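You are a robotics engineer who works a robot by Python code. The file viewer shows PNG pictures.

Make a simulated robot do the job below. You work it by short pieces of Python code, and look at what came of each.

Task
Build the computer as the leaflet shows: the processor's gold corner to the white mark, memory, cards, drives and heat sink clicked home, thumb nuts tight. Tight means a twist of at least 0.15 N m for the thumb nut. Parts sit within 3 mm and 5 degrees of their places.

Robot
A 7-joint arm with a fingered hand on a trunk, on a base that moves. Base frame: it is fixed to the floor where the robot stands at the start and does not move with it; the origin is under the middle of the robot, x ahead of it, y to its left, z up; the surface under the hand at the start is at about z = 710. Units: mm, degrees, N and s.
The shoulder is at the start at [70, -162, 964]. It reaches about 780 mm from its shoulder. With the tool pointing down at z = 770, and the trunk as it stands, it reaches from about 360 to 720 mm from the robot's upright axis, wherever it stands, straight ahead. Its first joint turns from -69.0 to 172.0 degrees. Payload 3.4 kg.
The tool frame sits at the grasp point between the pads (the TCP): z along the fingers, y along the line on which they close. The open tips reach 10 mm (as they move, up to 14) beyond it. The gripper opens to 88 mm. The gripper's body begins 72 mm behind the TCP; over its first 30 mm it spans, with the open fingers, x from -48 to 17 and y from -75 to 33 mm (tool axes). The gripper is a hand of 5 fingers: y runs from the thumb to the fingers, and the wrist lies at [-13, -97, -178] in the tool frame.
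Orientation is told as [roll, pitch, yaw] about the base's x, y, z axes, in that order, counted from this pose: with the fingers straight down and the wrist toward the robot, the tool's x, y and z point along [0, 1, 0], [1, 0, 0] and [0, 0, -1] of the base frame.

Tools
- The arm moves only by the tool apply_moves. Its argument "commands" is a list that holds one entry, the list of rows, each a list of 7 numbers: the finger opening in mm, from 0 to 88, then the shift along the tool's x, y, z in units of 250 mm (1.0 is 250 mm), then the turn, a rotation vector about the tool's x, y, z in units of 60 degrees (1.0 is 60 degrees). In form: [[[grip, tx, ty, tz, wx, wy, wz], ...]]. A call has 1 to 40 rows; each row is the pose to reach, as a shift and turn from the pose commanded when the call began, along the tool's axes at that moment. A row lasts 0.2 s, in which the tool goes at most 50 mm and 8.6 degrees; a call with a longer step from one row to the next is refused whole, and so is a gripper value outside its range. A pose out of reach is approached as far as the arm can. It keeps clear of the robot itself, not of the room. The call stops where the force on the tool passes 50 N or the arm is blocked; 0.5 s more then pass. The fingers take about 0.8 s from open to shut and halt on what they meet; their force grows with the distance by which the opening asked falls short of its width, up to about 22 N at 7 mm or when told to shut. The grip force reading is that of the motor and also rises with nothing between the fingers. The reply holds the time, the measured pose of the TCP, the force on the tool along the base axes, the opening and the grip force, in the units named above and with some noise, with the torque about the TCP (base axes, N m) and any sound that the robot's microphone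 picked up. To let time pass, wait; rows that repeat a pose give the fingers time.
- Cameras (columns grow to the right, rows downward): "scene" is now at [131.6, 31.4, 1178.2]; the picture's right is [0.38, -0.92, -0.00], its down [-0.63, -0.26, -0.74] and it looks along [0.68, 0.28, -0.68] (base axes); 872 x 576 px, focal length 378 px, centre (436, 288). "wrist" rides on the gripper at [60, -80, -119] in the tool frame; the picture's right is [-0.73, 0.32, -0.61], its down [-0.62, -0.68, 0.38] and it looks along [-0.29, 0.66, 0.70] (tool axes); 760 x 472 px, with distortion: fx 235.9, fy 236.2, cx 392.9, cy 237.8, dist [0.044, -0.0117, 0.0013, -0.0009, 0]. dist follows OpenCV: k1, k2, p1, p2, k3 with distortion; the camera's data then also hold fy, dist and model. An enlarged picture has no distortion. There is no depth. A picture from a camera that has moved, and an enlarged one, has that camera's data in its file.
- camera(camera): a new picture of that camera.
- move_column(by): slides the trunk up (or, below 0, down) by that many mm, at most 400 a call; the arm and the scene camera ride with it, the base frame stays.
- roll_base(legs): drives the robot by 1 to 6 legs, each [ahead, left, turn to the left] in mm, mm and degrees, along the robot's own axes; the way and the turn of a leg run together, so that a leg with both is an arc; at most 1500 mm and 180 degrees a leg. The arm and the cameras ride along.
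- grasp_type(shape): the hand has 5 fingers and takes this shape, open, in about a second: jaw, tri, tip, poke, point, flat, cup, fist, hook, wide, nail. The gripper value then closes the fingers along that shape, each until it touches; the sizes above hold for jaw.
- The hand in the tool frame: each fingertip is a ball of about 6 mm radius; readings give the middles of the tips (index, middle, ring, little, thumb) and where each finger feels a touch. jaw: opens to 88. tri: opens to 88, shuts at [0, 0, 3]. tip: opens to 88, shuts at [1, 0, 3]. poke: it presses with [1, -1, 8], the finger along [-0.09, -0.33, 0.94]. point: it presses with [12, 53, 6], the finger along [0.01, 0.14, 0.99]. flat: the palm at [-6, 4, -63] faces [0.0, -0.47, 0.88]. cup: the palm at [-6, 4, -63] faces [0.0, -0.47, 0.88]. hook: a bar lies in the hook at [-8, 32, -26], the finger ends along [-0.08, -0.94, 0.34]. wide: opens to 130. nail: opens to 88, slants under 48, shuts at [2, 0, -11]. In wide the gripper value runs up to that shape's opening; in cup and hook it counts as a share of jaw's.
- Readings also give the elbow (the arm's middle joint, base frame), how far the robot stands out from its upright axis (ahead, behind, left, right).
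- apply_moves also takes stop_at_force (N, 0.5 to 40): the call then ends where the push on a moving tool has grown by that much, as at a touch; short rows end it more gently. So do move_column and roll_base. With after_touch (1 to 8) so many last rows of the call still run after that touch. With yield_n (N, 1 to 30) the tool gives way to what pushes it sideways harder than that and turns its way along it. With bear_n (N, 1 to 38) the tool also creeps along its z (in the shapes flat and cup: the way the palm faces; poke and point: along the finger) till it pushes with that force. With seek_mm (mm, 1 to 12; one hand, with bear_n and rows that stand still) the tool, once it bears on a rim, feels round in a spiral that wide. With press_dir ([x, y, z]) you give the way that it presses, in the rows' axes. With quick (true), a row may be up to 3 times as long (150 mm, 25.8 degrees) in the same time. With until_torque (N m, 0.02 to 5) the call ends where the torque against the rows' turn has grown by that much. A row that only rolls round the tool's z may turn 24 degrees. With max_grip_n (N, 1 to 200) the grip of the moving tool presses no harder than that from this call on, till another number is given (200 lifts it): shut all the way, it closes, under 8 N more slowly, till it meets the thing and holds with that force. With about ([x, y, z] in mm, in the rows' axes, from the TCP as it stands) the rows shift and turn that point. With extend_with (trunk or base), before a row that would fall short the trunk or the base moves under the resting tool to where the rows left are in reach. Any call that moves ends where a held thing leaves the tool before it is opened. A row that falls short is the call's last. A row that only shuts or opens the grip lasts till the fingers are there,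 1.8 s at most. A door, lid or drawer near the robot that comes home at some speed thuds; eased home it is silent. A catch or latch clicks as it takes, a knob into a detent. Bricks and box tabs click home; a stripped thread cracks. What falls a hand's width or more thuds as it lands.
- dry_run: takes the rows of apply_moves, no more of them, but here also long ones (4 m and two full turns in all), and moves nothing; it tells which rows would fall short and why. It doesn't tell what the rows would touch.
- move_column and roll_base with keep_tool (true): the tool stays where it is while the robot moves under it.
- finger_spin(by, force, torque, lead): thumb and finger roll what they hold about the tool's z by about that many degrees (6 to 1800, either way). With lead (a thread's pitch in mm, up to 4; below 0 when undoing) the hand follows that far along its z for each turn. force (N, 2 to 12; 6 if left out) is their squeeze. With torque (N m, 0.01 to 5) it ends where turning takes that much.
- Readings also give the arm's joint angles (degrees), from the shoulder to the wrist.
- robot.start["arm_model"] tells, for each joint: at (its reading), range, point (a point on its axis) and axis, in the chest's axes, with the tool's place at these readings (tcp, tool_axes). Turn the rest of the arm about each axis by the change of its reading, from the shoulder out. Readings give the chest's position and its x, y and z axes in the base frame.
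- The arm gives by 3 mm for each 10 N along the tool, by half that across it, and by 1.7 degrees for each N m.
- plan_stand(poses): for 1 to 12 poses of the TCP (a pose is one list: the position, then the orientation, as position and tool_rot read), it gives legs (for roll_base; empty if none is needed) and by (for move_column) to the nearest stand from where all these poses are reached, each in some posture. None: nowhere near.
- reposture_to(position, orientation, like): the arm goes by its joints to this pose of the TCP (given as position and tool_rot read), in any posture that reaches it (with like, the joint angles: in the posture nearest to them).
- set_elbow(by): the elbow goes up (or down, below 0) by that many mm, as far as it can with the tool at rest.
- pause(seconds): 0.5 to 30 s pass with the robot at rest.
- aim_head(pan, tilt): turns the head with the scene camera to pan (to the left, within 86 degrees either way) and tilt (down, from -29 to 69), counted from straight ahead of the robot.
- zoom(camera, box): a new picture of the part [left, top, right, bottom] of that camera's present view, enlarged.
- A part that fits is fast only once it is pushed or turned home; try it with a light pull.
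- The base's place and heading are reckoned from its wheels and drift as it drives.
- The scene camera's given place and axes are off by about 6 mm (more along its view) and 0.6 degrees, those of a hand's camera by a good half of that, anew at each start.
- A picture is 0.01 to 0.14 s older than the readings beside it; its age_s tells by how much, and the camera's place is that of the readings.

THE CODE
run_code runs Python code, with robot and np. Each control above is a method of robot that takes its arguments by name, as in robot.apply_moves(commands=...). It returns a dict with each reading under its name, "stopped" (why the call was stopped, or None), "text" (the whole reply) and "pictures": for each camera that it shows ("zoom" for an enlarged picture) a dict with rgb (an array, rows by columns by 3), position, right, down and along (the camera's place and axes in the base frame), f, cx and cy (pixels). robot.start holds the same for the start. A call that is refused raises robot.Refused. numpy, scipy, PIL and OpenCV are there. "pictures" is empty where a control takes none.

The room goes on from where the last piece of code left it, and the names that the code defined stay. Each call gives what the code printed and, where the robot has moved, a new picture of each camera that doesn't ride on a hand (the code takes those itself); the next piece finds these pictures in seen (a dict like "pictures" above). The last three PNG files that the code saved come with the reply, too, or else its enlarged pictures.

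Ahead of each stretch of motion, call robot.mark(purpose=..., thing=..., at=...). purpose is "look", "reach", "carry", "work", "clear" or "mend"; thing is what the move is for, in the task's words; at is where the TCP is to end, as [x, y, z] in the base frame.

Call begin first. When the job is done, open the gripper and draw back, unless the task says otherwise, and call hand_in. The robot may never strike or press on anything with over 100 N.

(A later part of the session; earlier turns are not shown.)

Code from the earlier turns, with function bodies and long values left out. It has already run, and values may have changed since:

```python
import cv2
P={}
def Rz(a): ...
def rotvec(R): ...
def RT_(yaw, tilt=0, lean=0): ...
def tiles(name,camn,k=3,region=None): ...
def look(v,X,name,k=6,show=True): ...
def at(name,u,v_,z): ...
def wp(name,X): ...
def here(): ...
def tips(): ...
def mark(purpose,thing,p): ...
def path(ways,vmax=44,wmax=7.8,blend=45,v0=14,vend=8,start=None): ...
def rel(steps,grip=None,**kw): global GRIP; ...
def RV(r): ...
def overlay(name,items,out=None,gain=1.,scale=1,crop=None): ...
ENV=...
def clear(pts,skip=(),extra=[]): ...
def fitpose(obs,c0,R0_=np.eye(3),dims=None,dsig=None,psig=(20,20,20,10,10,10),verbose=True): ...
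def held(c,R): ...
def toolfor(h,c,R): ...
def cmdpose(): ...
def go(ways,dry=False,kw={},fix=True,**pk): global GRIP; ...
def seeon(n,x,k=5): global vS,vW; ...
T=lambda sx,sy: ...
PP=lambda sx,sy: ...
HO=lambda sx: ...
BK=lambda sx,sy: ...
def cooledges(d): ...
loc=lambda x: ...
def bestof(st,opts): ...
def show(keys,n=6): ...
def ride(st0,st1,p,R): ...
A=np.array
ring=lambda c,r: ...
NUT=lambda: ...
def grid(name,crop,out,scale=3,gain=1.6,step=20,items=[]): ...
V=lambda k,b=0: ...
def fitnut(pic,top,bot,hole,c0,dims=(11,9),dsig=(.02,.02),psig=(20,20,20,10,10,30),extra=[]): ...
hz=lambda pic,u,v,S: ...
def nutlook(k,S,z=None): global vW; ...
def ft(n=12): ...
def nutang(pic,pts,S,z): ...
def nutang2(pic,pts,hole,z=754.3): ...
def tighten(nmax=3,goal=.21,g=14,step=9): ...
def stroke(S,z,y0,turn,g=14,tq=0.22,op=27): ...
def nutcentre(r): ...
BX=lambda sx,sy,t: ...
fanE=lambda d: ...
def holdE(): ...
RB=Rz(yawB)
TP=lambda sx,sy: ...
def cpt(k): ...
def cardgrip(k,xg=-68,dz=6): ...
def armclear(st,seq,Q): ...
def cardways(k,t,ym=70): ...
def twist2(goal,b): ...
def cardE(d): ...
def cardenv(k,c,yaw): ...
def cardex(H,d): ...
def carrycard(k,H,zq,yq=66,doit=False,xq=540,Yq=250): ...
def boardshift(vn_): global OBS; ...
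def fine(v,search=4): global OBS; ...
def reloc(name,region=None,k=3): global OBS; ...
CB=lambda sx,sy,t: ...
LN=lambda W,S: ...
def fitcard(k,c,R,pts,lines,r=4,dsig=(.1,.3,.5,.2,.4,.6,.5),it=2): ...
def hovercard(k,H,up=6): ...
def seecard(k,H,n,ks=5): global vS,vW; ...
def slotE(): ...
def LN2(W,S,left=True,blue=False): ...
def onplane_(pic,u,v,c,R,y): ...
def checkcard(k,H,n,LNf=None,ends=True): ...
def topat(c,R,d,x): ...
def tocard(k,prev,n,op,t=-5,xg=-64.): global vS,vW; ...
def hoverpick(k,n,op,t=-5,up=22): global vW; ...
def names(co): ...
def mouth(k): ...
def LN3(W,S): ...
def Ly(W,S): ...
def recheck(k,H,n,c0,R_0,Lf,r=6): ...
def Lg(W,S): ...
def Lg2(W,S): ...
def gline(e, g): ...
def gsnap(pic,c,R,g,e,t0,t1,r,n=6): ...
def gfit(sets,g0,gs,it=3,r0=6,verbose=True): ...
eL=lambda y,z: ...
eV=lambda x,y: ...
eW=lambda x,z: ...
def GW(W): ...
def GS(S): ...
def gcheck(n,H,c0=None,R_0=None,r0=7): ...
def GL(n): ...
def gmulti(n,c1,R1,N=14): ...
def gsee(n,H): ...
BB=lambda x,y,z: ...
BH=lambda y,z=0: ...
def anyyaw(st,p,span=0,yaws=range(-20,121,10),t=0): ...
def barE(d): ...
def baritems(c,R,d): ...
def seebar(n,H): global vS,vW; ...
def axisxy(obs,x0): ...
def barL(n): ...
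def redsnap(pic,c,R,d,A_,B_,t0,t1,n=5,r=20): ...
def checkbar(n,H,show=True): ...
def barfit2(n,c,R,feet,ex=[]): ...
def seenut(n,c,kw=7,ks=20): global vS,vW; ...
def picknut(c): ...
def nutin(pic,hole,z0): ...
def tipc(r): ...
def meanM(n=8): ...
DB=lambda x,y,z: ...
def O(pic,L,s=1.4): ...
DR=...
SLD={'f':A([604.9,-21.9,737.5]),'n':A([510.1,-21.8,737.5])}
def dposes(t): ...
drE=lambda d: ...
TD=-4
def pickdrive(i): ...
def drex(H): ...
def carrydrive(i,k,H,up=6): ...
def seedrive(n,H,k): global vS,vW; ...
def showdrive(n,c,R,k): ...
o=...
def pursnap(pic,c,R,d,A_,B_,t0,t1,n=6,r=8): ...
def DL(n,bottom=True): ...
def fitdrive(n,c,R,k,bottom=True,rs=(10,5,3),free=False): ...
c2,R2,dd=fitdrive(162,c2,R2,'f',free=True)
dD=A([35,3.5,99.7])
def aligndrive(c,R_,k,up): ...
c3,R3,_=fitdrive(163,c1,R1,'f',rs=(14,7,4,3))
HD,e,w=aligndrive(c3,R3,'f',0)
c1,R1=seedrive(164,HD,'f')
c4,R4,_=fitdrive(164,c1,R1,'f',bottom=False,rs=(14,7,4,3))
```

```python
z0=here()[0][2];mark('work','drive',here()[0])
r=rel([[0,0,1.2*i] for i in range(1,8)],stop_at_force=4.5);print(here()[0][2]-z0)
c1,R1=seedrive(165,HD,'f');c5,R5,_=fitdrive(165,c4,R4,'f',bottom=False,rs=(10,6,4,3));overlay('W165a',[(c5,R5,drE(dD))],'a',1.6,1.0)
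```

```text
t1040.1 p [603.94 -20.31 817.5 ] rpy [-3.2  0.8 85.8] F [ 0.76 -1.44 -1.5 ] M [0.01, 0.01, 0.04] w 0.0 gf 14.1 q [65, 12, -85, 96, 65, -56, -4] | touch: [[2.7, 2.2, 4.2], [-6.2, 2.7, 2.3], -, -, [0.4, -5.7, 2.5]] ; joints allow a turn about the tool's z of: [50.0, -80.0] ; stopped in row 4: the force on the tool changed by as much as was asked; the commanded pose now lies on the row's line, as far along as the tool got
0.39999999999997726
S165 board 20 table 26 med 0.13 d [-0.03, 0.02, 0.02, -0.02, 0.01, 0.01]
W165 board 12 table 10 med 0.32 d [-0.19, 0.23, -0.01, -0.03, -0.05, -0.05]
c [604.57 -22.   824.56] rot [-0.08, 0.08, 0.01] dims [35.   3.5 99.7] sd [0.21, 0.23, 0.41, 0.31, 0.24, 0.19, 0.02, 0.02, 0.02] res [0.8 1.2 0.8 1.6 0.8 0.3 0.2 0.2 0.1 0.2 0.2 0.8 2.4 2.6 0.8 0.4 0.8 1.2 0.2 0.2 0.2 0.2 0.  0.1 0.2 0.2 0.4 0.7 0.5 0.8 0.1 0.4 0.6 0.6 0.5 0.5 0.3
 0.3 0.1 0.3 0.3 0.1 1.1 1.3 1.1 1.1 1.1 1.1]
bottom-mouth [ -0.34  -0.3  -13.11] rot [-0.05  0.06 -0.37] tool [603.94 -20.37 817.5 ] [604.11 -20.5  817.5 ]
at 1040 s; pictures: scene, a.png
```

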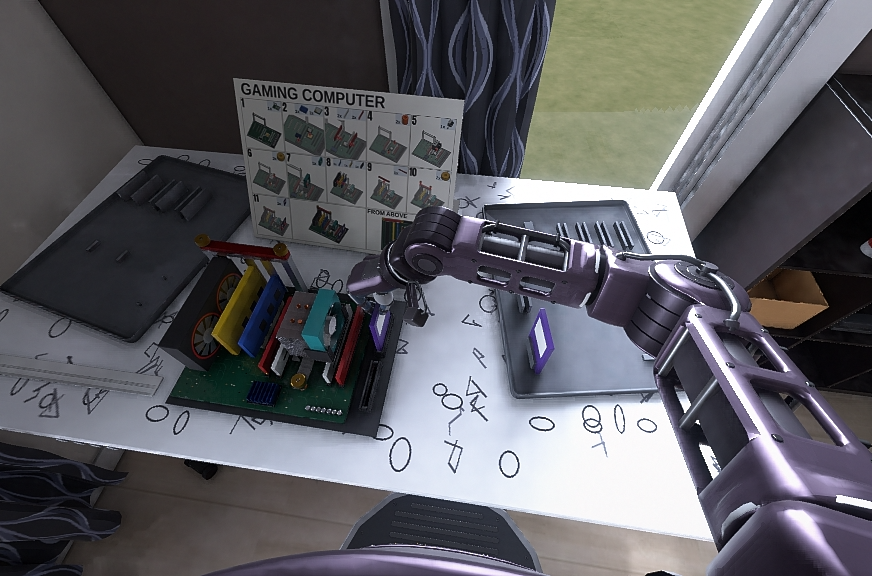

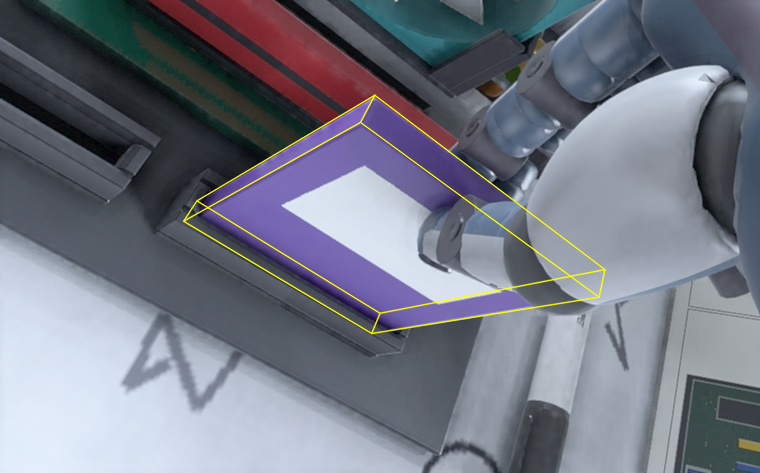

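```python
ENV['d1']=([604.6,-22,724],0,[70,7,101])
p0,R_=here();mark('clear','drive',p0+[0,0,30]);rel([[0,0,0]],grip=24)
pg=DR[2][0]+[0,0,-7];Rg=RT_(101.2,TD);w=[(p0+[0,0,34],R_,26),(pg+[0,20,50],RT_(99,TD),28),(pg+[0,0,22],Rg,28)]
print(clear(path(w+[(pg,Rg)],blend=14),skip=('d2',)))
mark('reach','drive',pg);r=go(w,blend=14,v0=8,vend=5);print(r['fingertips'])
vW=tiles('W166','wrist',3,(0,0,760,472));fine(vW);look(vW,pg-[0,0,30],'W166a',2.5,False);overlay('W166a',[(DR[2][0],DR[2][1],drE(dD))],'a',1.5,1.4)
```

```text
t1041.5 p [604.7  -20.32 817.6 ] rpy [-3.2  0.8 85.7] F [-0.07 -0.19 -0.3 ] M [0.0, 0.0, 0.06] w 25.0 gf 0.1 q [65, 12, -85, 96, 65, -56, -4] | mean force: [0.27, -0.06, -0.29] ; joints allow a turn about the tool's z of: [50.0, -80.0]
{'fan': (29, 10), 'd1': (21, 11)}
t1044.0 p [ 611.23 -285.44  832.  ] rpy [ -4.2  -0.3 101. ] F [-0.22  0.29 -0.5 ] M [0.0, -0.02, 0.01] w 28.2 gf 0.0 q [62, 54, -76, 106, 101, -60, -60] | joints allow a turn about the tool's z of: [90.0, -160.0]
[[7.0, 19.8, 3.1], [-7.1, 19.7, 2.7], [-20.6, -6.5, -47.0], [-31.4, -7.9, -51.9], [0.5, -19.6, 1.8]]
W166 board 5 table 16 med 1.04 d [-0.22, 0.54, -0.08, 0.03, -0.03, -0.11]
at 1044 s; pictures: scene, a.png
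```

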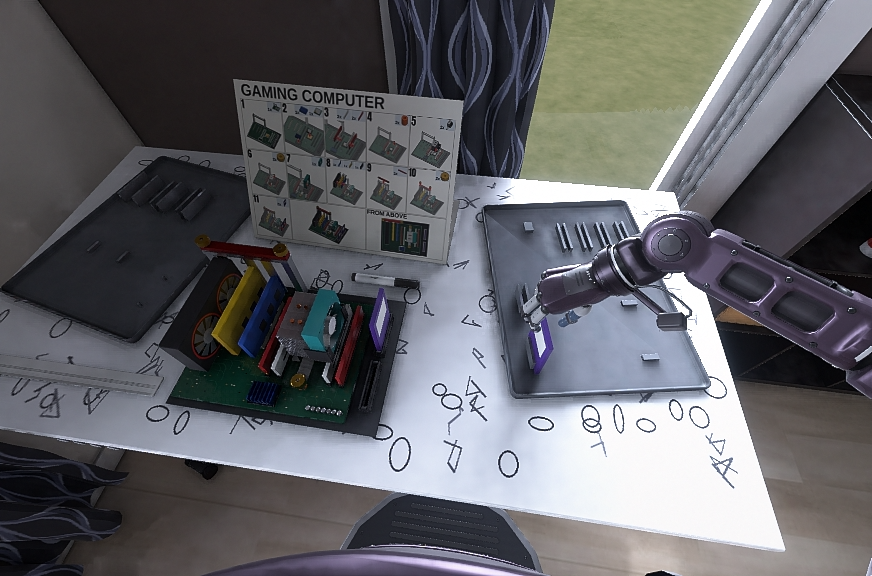

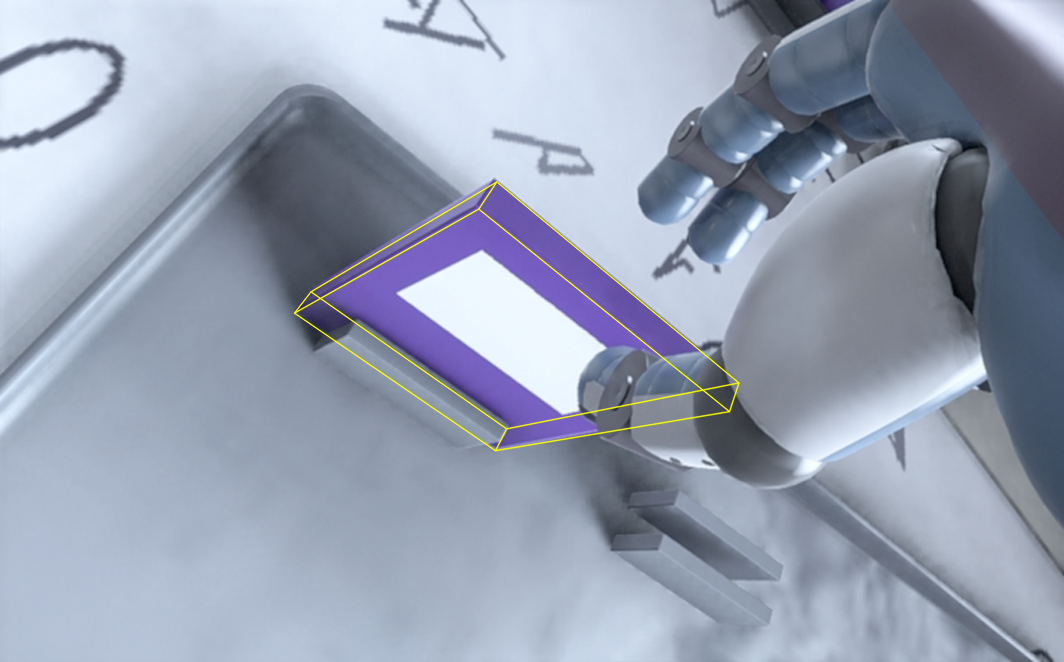

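```python
pg=DR[2][0]+[0,0,-7.2]
r=go([(pg,Rg,22)],vend=5,vmax=14,kw=dict(stop_at_force=4))
r=rel([[0,0,0]]*2,grip=0,max_grip_n=11.5);print(r['fingertips'])
HD=held(DR[2][0]-[0,0,.5],Rz(11.2));print(HD[0])
p,R=here();vW=tiles('W167','wrist',3,(0,0,760,472));fine(vW);look(vW,pg-[0,0,40],'W167a',3,False);overlay('W167a',[(DR[2][0],DR[2][1],drE(dD))],'a',1.5,1.4)
```

```text
t1045.4 p [ 610.28 -284.78  806.4 ] rpy [ -4.1    0.2  101.52] F [-0.61 -0.21  0.2 ] M [0.02, -0.02, -0.05] w 21.0 gf 0.0 q [59, 53, -77, 104, 99, -59, -62] | joints allow a turn about the tool's z of: [90.0, -160.0]
t1046.9 p [ 610.48 -284.53  806.3 ] rpy [ -4.1    0.1  101.42] F [-0.09  0.35 -0.2 ] M [0.02, 0.07, -0.02] w 0.2 gf 11.1 q [59, 53, -77, 104, 99, -59, -62] | mean force: [-0.07, -0.09, 0.36] ; touch: [[7.6, 1.8, 4.0], [-7.5, 0.8, 2.6], -, -, [0.2, -5.3, 3.4]] ; joints allow a turn about the tool's z of: [90.0, -160.0]
[[8.1, 4.9, 4.2], [-8.5, 5.5, 2.0], [-21.7, -5.6, -48.8], [-30.0, -7.6, -54.3], [-0.3, -9.8, 2.7]]
[-0.93 -0.09 -8.22]
W167 board 6 table 16 med 1.09 d [0.68, -0.34, 0.22, 0.04, 0.06, -0.03]
at 1047 s; pictures: scene, a.png
```

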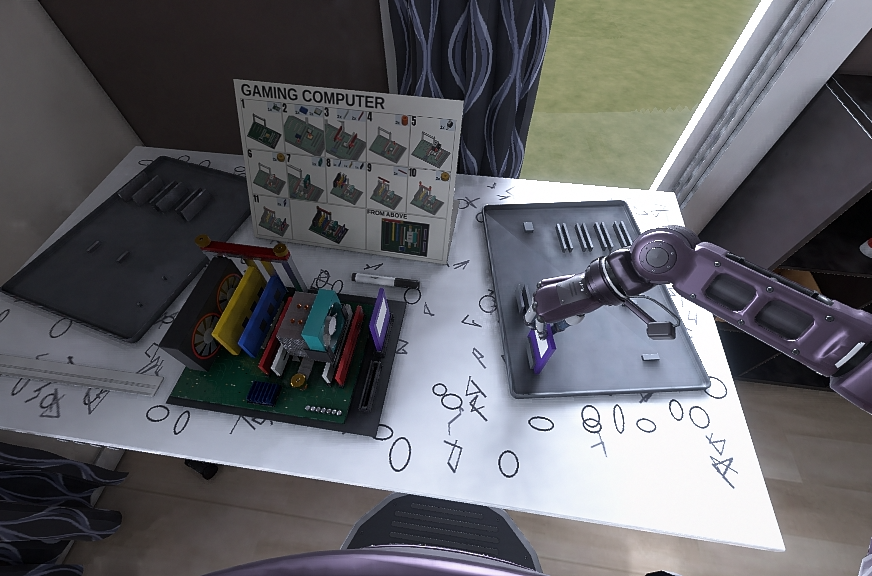

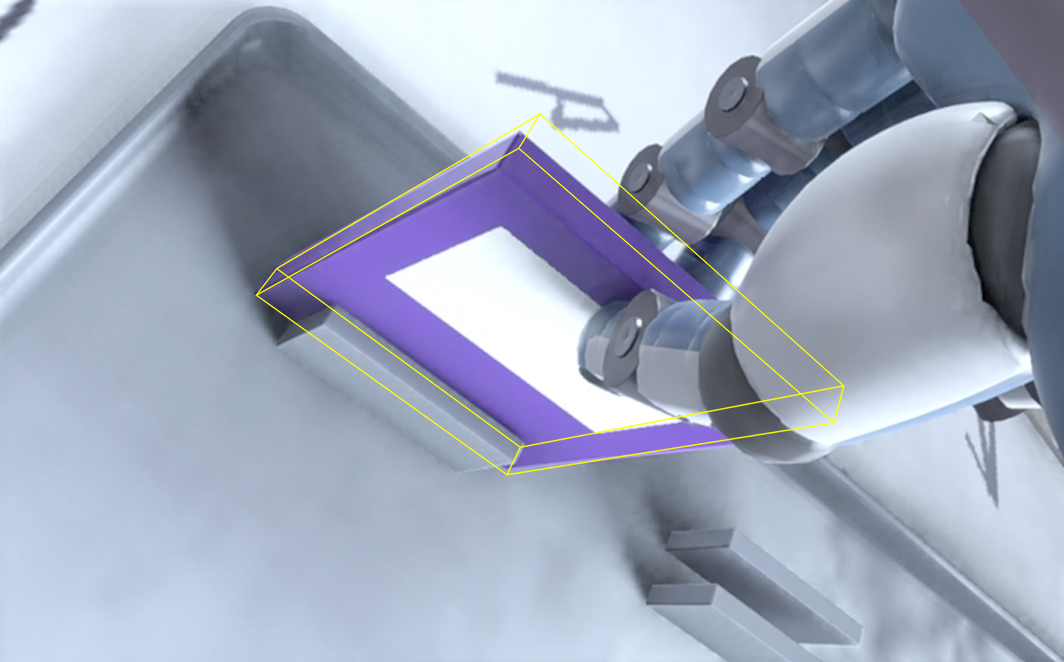

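```python
HD=held(DR[2][0]+Rz(11.2)@[0,-2.3,-.5],Rz(11.2)@RV([1.0,0,0]))
carrydrive(2,'n',HD)
c1,R1=seedrive(168,HD,'n');showdrive(168,c1,R1,'n')
```

```text
{'d1': (24, 26), 'fan': (28, 10), 's4': (38, 20)} 20.56284096008937
t1049.5 p [510.95 -18.87 835.1 ] rpy [-3.7   1.4  90.03] F [-0.28  0.1  -0.3 ] M [0.02, -0.02, 0.03] w 0.4 gf 11.0 q [62, 12, -86, 116, 54, -66, 11] | touch: [[7.3, 0.9, 3.8], [-7.1, 0.9, 2.6], -, -, [0.2, -5.5, 3.0]] ; joints allow a turn about the tool's z of: [30.0, -110.0]
[[6.7, 5.3, 2.9], [-7.8, 5.9, 2.5], [-20.6, -4.3, -55.0], [-31.3, -4.9, -59.4], [0.0, -8.8, 3.1]]
S168 board 20 table 25 med 0.16 d [-0.05, 0.02, 0.03, -0.02, 0.01, 0.02]
W168 board 16 table 9 med 0.31 d [0.43, -0.08, 0.06, 0.07, 0.1, -0.06]
at 1049 s; pictures: scene, a.png, b.png, c.png
```

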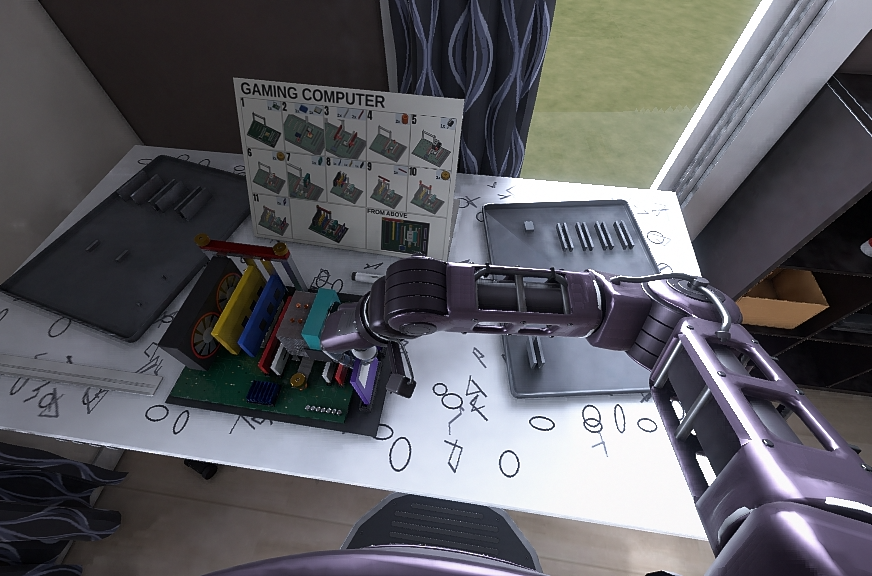

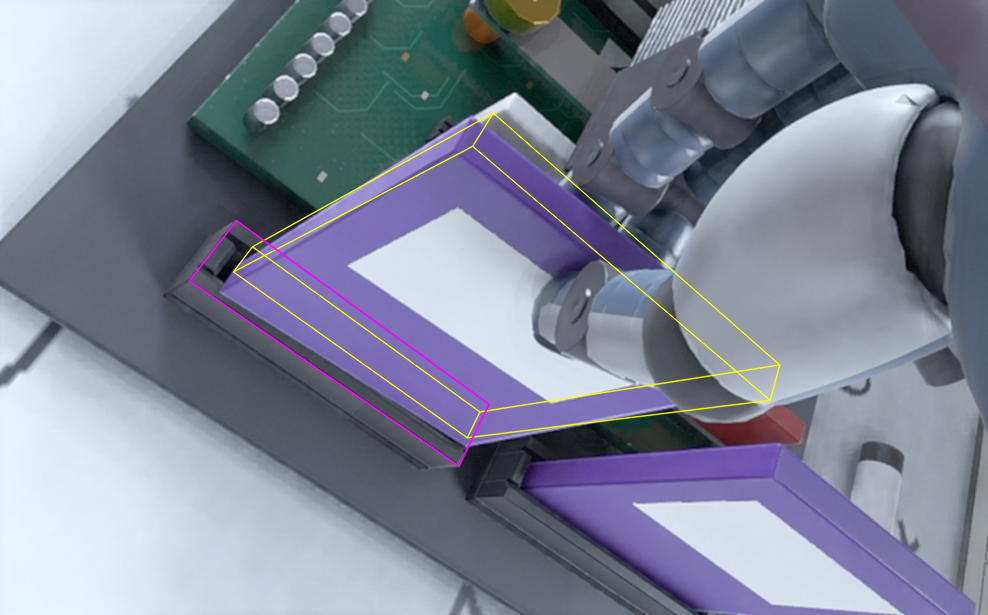

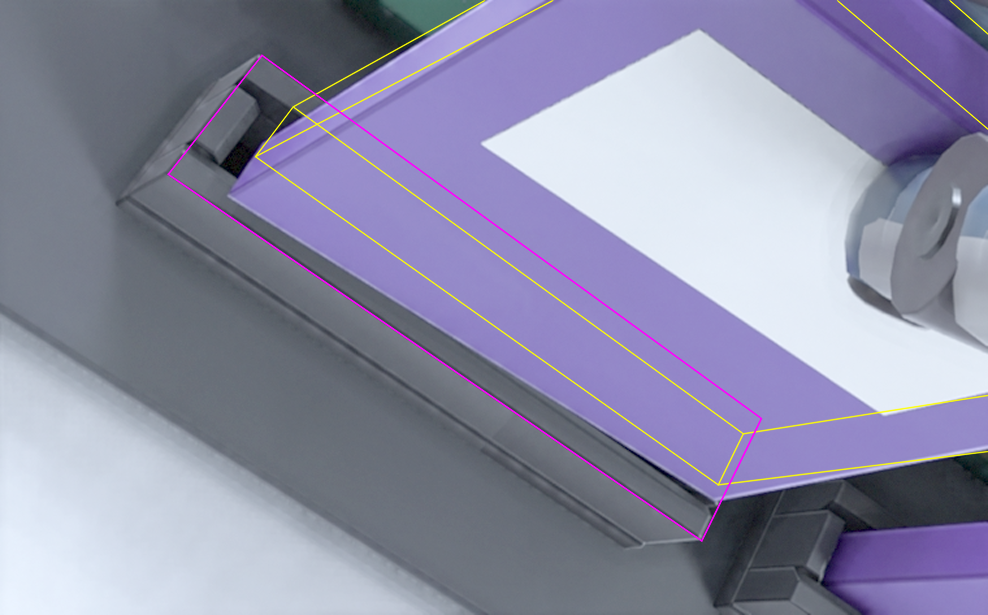

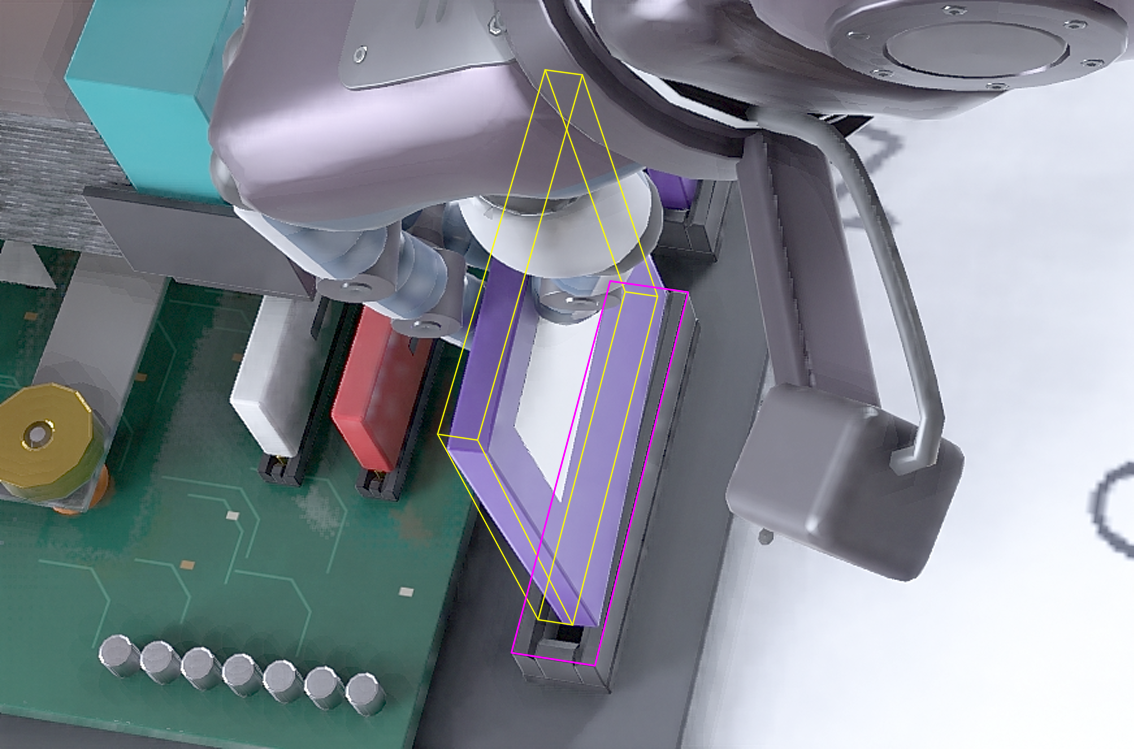

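```python
o=O('W168b',[(229,195,(-1,-1,1)),(263,145,(-1,1,1)),(716,501,(1,-1,1))],1.3)+O('W168a',[(473,116,(-1,1,0)),(455,151,(-1,-1,0))],1.3)+O('S168a',[(447,448,(-1,1,0)),(487,451,(-1,-1,0)),(598,626,(-1,-1,1)),(564,622,(-1,1,1)),(665,291,(1,-1,1))],1.3)
c2,R2,dd=fitpose(o,c1,R1,dims=dD,dsig=[.1,.1,.4]);c2,R2,_=fitdrive(168,c2,R2,'n',rs=(7,4,3))
HD,e,w=aligndrive(c2,R2,'n',2.5);assert np.abs(e[:2]).max()<6 and np.abs(w).max()<6 and -9<e[2]<0
r=rel([[*(e*[f,f,f*f]),*(w*f)] for f in (.35,.7,1,1)],stop_at_force=2.5)
c1,R1=seedrive(169,HD,'n');c3,R3,_=fitdrive(169,c1,R1,'n',rs=(14,7,4,3));showdrive(169,c3,R3,'n')
```

```text
c [509.49 -21.53 843.01] rot [-1.71, -1.17, 2.49] dims [35.04  3.46 99.63] sd [0.26, 0.39, 0.61, 0.17, 0.12, 0.23, 0.1, 0.07, 0.39] res [0.9 1.  0.6 1.1 0.3 0.7 1.1 0.9 1.2 2.2]
c [509.27 -21.61 843.03] rot [-0.01, 0.01, -0.0] dims [35.01  3.5  99.7 ] sd [0.15, 0.18, 0.36, 0.09, 0.08, 0.14, 0.02, 0.02, 0.02] res [1.  0.7 0.8 0.  0.  0.  0.9 0.6 0.3 0.3 1.6 0.7 0.4 0.4 0.8 0.8 1.3 1.3 0.4 0.4 0.4 0.2 0.2 0.  0.2 0.  0.  0.2 0.2 0.5 0.3 0.3 0.4 0.6 0.6 0.4 0.9
 1.  1.  1.  1.  1.1 0.1 0.1 0.3 0.5 0.3 0.3 0.7 0.3 0.  0.4 0.8 0.8 0.2 0.7 0.7 0.9 0.7 0.7 0.1 0.  0.1 0.4 0.5 0.7 0.4 0.6 0.7 0.6]
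bottom-mouth [ 0.62 -3.62  5.44] rot [-2.07 -0.67  2.07] tool [511.04 -18.81 835.1 ] [509.96 -19.3  835.35]
[ 0.61  0.27 -2.78] [ 2.07  0.67 -2.07]
t1050.7 p [511.55 -18.57 832.8 ] rpy [-3.3  -0.7  88.13] F [ 0.29  0.22 -0.9 ] M [0.02, 0.02, 0.01] w 0.3 gf 11.6 q [60, 14, -85, 117, 52, -64, 12] | touch: [[9.9, 0.4, 3.2], [-7.9, 3.2, 2.9], -, -, [1.2, -6.7, 2.1]] ; joints allow a turn about the tool's z of: [30.0, -120.0]
S169 board 20 table 26 med 0.14 d [-0.04, 0.02, 0.01, -0.03, 0.01, 0.02]
W169 board 16 table 10 med 0.26 d [-0.01, -0.03, 0.12, -0.04, -0.01, 0.04]
c [509.04 -21.68 840.47] rot [-0.02, -0.02, -0.02] dims [35.   3.5 99.7] sd [0.13, 0.15, 0.29, 0.07, 0.08, 0.11, 0.02, 0.02, 0.02] res [2.2 0.3 0.4 0.5 0.1 0.6 0.3 0.  0.  0.3 0.6 0.  0.4 0.8 0.4 0.4 0.8 0.8 0.6 0.6 0.4 0.7 0.3 0.5 0.1 0.1 0.1 0.1 0.1 0.  0.7 0.5 0.5 0.6 0.4 0.2 0.
 0.2 0.4 0.4 0.6 0.6 0.  0.2 0.2 0.4 0.4 0.5 0.2 0.2 0.4 0.5 0.3 0.1 0.  0.1 0.3 0.3 0.1 0.1 0.6 0.2 0.2 0.1 0.7 0.8 0.  0.1 0.2 0.  0.  0.1]
bottom-mouth [-3.51 -1.4   2.85] rot [-0.66  1.57  5.38] tool [511.56 -18.55 832.8 ] [510.65 -19.04 832.87]
at 1051 s; pictures: scene, a.png, b.png, c.png
```

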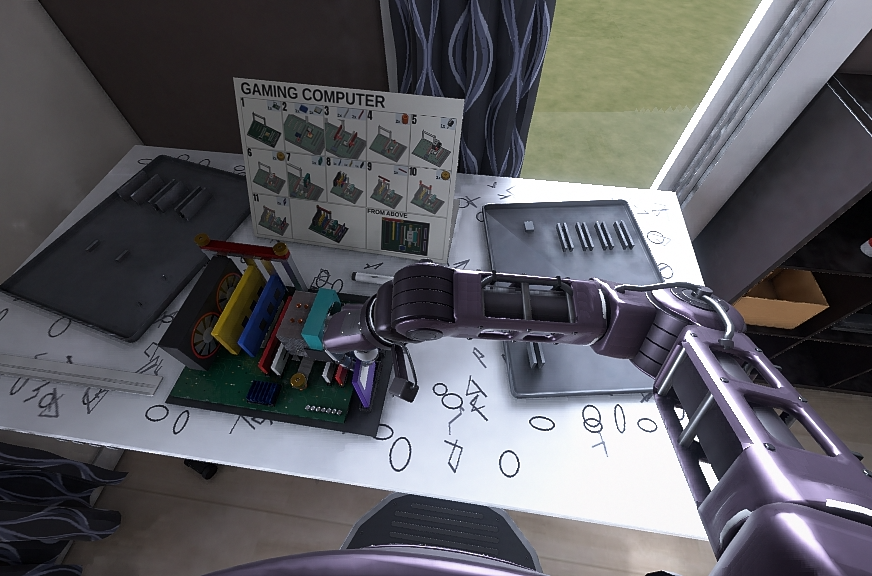

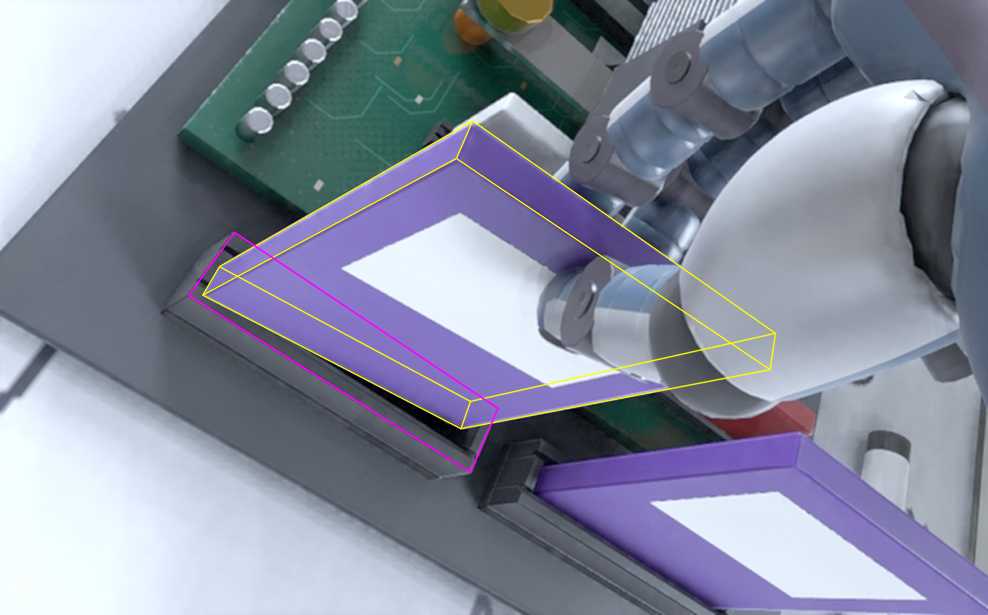

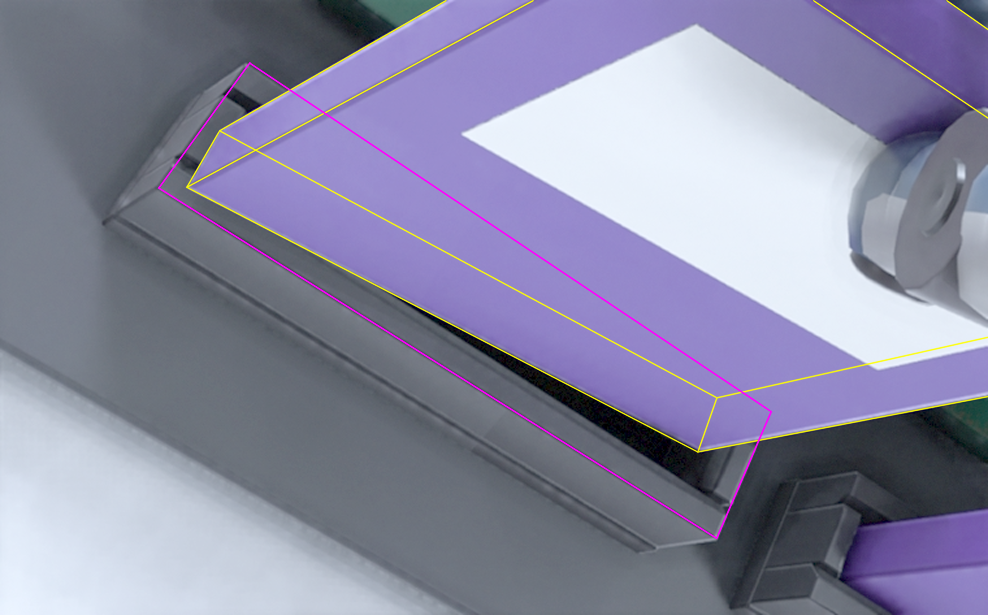

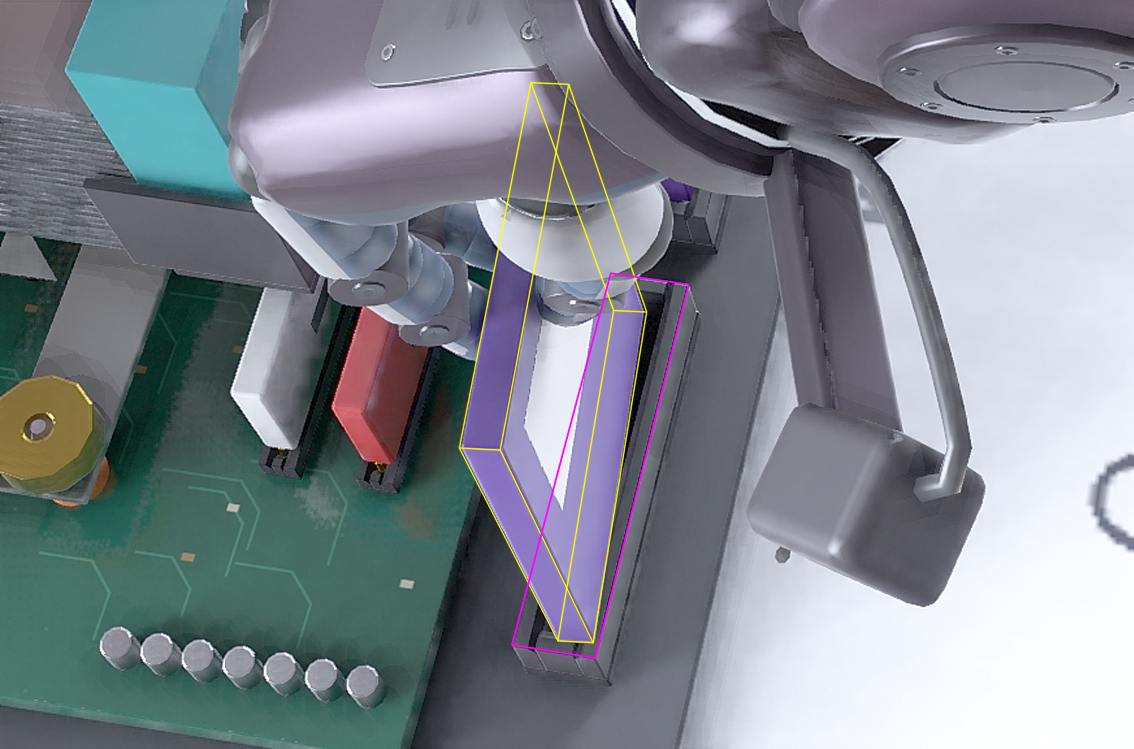

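```python
HD,e,w=aligndrive(c3,R3,'n',2.8)
r=rel([[*(e*f),*(w*f)] for f in (.25,.5,.75,1,1)],stop_at_force=2.5);print(r['fingertips'])
c1,R1=seedrive(170,HD,'n');c3,R3,_=fitdrive(170,c1,R1,'n',rs=(16,8,4,3));showdrive(170,c3,R3,'n')
```

```text
[ 1.33 -0.06  0.1 ] [ 0.66 -1.57 -5.38]
t1052.0 p [513.19 -19.03 835.  ] rpy [-5.   -1.5  82.53] F [ 0.48 -1.34  0.2 ] M [-0.02, -0.02, -0.01] w 0.7 gf 11.8 q [59, 14, -85, 119, 45, -67, 19] | touch: [[4.7, 1.7, 3.8], [-6.4, -0.6, 1.7], -, -, [0.8, -6.1, 3.1]] ; joints allow a turn about the tool's z of: [30.0, -130.0]
[[4.3, 5.1, 4.2], [-7.9, 4.2, 2.9], [-20.6, -4.3, -55.0], [-31.3, -4.9, -59.4], [1.1, -10.0, 2.9]]
S170 board 20 table 26 med 0.15 d [-0.04, 0.02, 0.02, -0.02, 0.01, 0.01]
W170 board 16 table 11 med 0.26 d [-0.08, -0.16, 0.04, -0.03, 0.01, 0.11]
c [508.65 -22.43 840.45] rot [0.08, -0.07, 0.05] dims [35.   3.5 99.7] sd [0.25, 0.26, 0.61, 0.16, 0.15, 0.26, 0.02, 0.02, 0.02] res [0.3 0.1 0.5 0.1 0.5 0.4 0.1 0.6 0.3 0.4 0.  1.  1.  0.1 0.1 0.5 1.  0.9 2.  0.2 0.2 0.7 0.4 0.5 0.4 1.3 0.6 0.3 0.2]
bottom-mouth [ 6.64 -0.27  3.09] rot [ 0.44 -4.52 -2.6 ] tool [513.16 -19.01 835.  ] [512.19 -18.89 833.11]
at 1052 s; pictures: scene, a.png, b.png, c.png
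```

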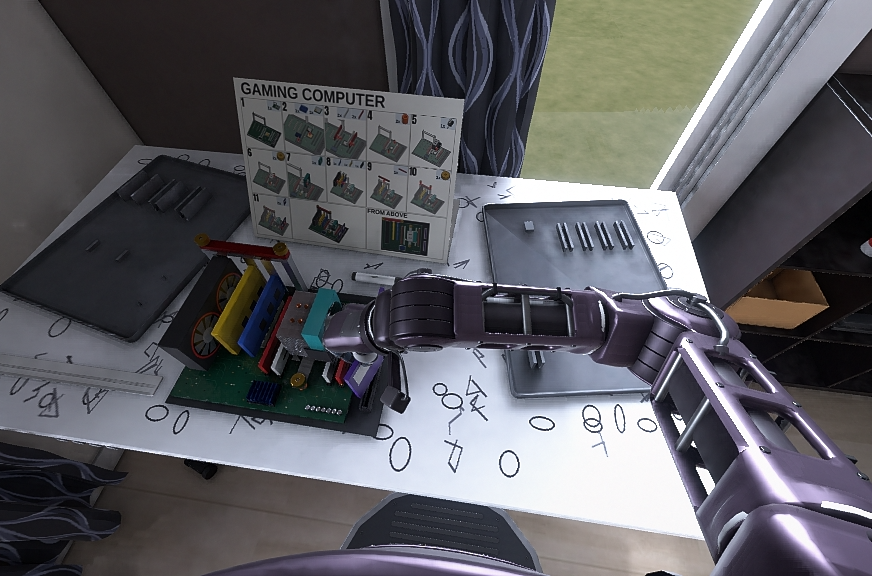

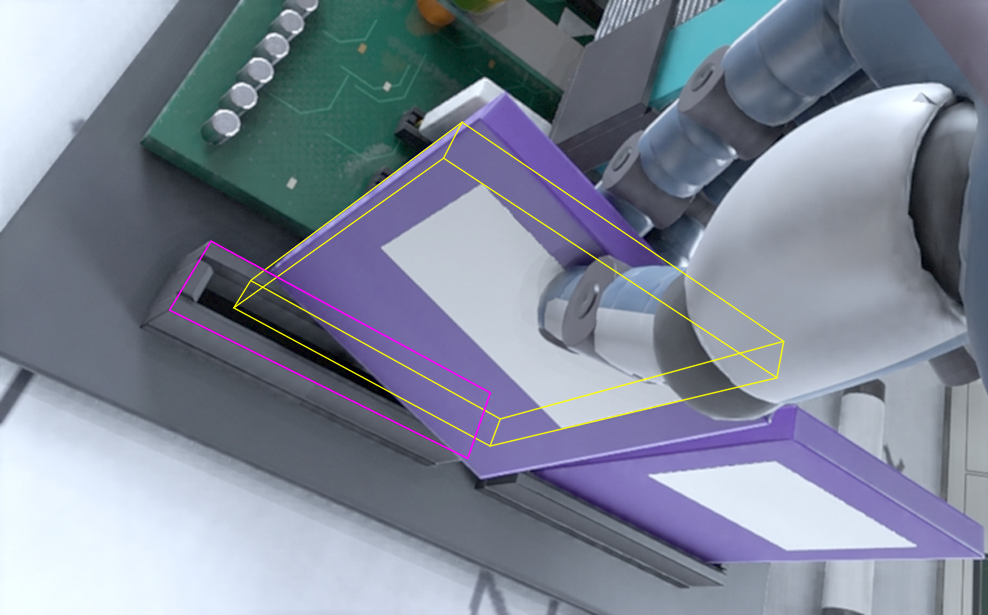

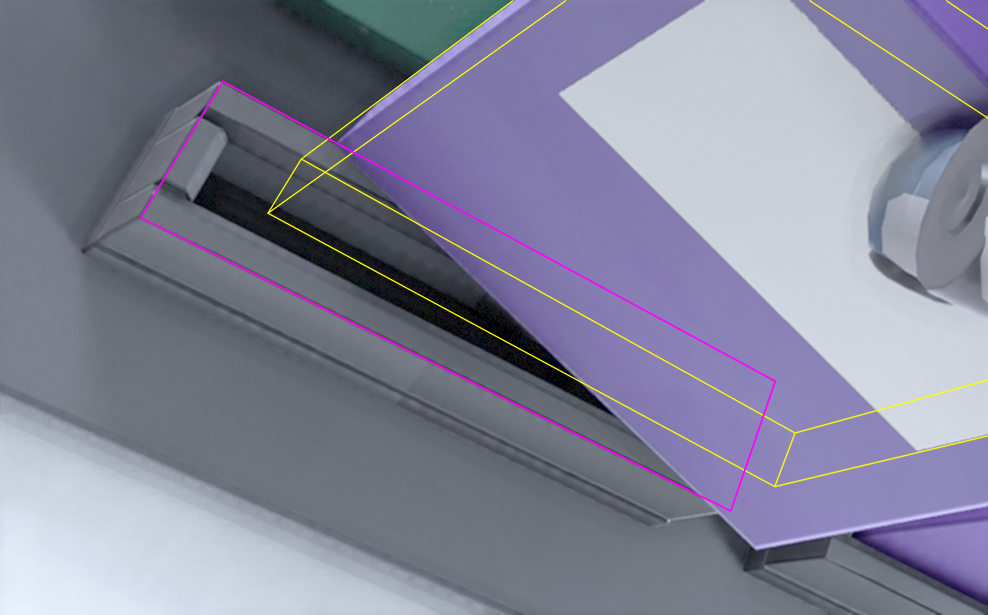

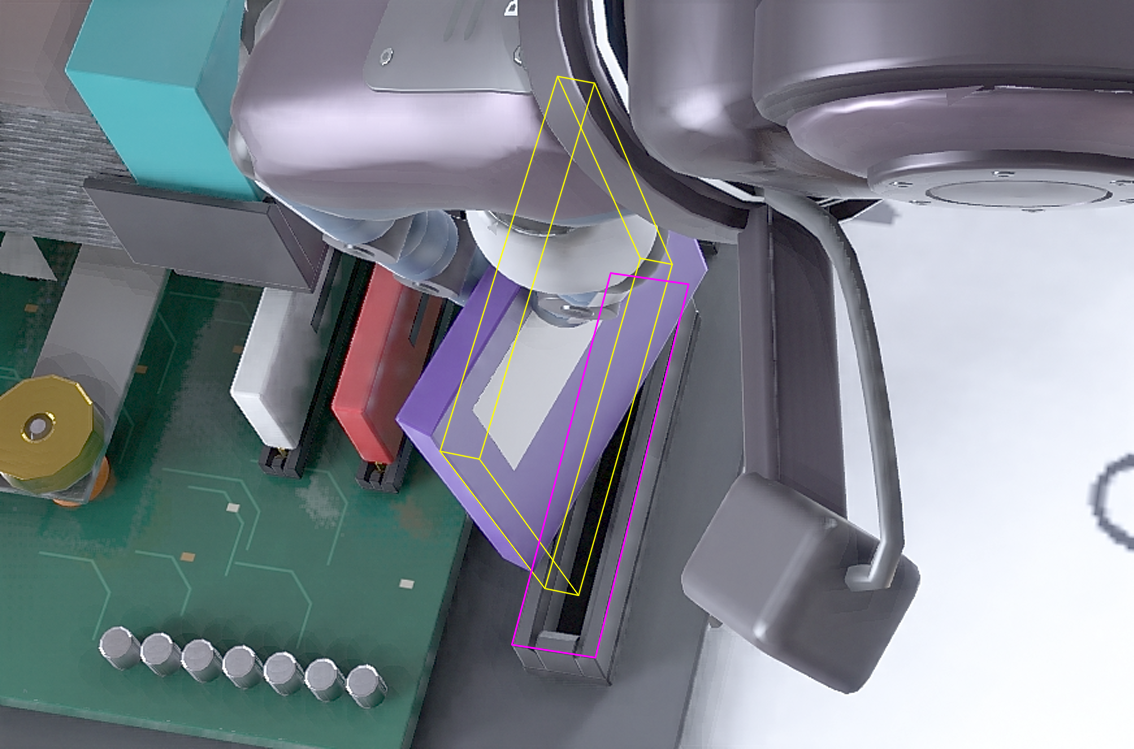

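```python
o=O('W170b',[(757,548,(1,-1,1))],1.3)+O('W170a',[(505,93,(-1,1,0)),(480,120,(-1,-1,0))],1.3)+O('S170a',[(396,420,(-1,1,0)),(432,435,(-1,-1,0)),(532,572,(-1,-1,1)),(503,560,(-1,1,1)),(708,269,(1,-1,1))],1.3)
c4,R4,dd=fitpose(o,c1,RV([0,-4,-15]),dims=dD,dsig=[.1,.1,.4]);c4,R4,_=fitdrive(170,c4,R4,'n',rs=(7,4,3));showdrive(170,c4,R4,'n')
for k_ in ((-1,-1,1),(-1,1,1),(1,-1,1),(1,1,1)): print(k_,c4+R4@DB(*k_)(dD)-SLD['n'])
H_=held(c4,R4);print(H_[0],H_[1]);print((tips()-c4)@R4)
```

```text
c [510.62 -22.37 840.93] rot [1.61, -0.78, -2.24] dims [35.05  3.5  99.61] sd [0.31, 0.46, 0.6, 0.25, 0.15, 0.3, 0.1, 0.08, 0.41] res [0.5 0.3 0.7 1.1 0.5 0.8 1.6 0.6]
c [510.1  -22.39 841.73] rot [0.0, -0.0, -0.03] dims [35.01  3.5  99.7 ] sd [0.15, 0.16, 0.31, 0.09, 0.07, 0.18, 0.02, 0.02, 0.02] res [0.8 0.1 2.9 0.1 0.3 0.3 1.4 1.8 0.5 0.8 0.2 0.6 0.7 0.7 1.1 1.1 1.2 0.6 0.5 0.5 0.3 0.5 0.1 0.1 0.1 0.1 0.1 0.3 0.1 0.5 0.9 0.3 0.3 0.3 0.7 0.5 0.7
 0.1 0.1 0.1 0.1 0.1 0.1 0.6 0.8 0.7 0.4 1.2 1.4 0.5 0.5 0.5 0.5 0.1 0.5 0.3 0.1 0.2 0.3 0.7 0.3 0.3 0.  0.2 0.2 0.1]
bottom-mouth [8.38 0.42 4.41] rot [  1.44  -4.54 -17.77] tool [513.16 -19.01 835.  ] [512.19 -18.89 833.11]
(-1, -1, 1) [-25.88   7.88   1.69]
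(-1, 1, 1) [-23.74  14.54   1.95]
(1, -1, 1) [ 40.51 -13.69   6.87]
(1, 1, 1) [42.65 -7.03  7.13]
[ 1.99 -3.57 -7.03] [[-0.98 -0.18 -0.01]
 [-0.18  0.98  0.  ]
 [ 0.01  0.   -1.  ]]
[[ -3.75   8.16 -11.22]
 [  8.4    9.47  -9.83]
 [ 22.02   3.14  48.14]
 [ 32.62   4.45  52.62]
 [  2.11  -6.12  -9.94]]
at 1052 s; pictures: scene, a.png, b.png, c.png
```

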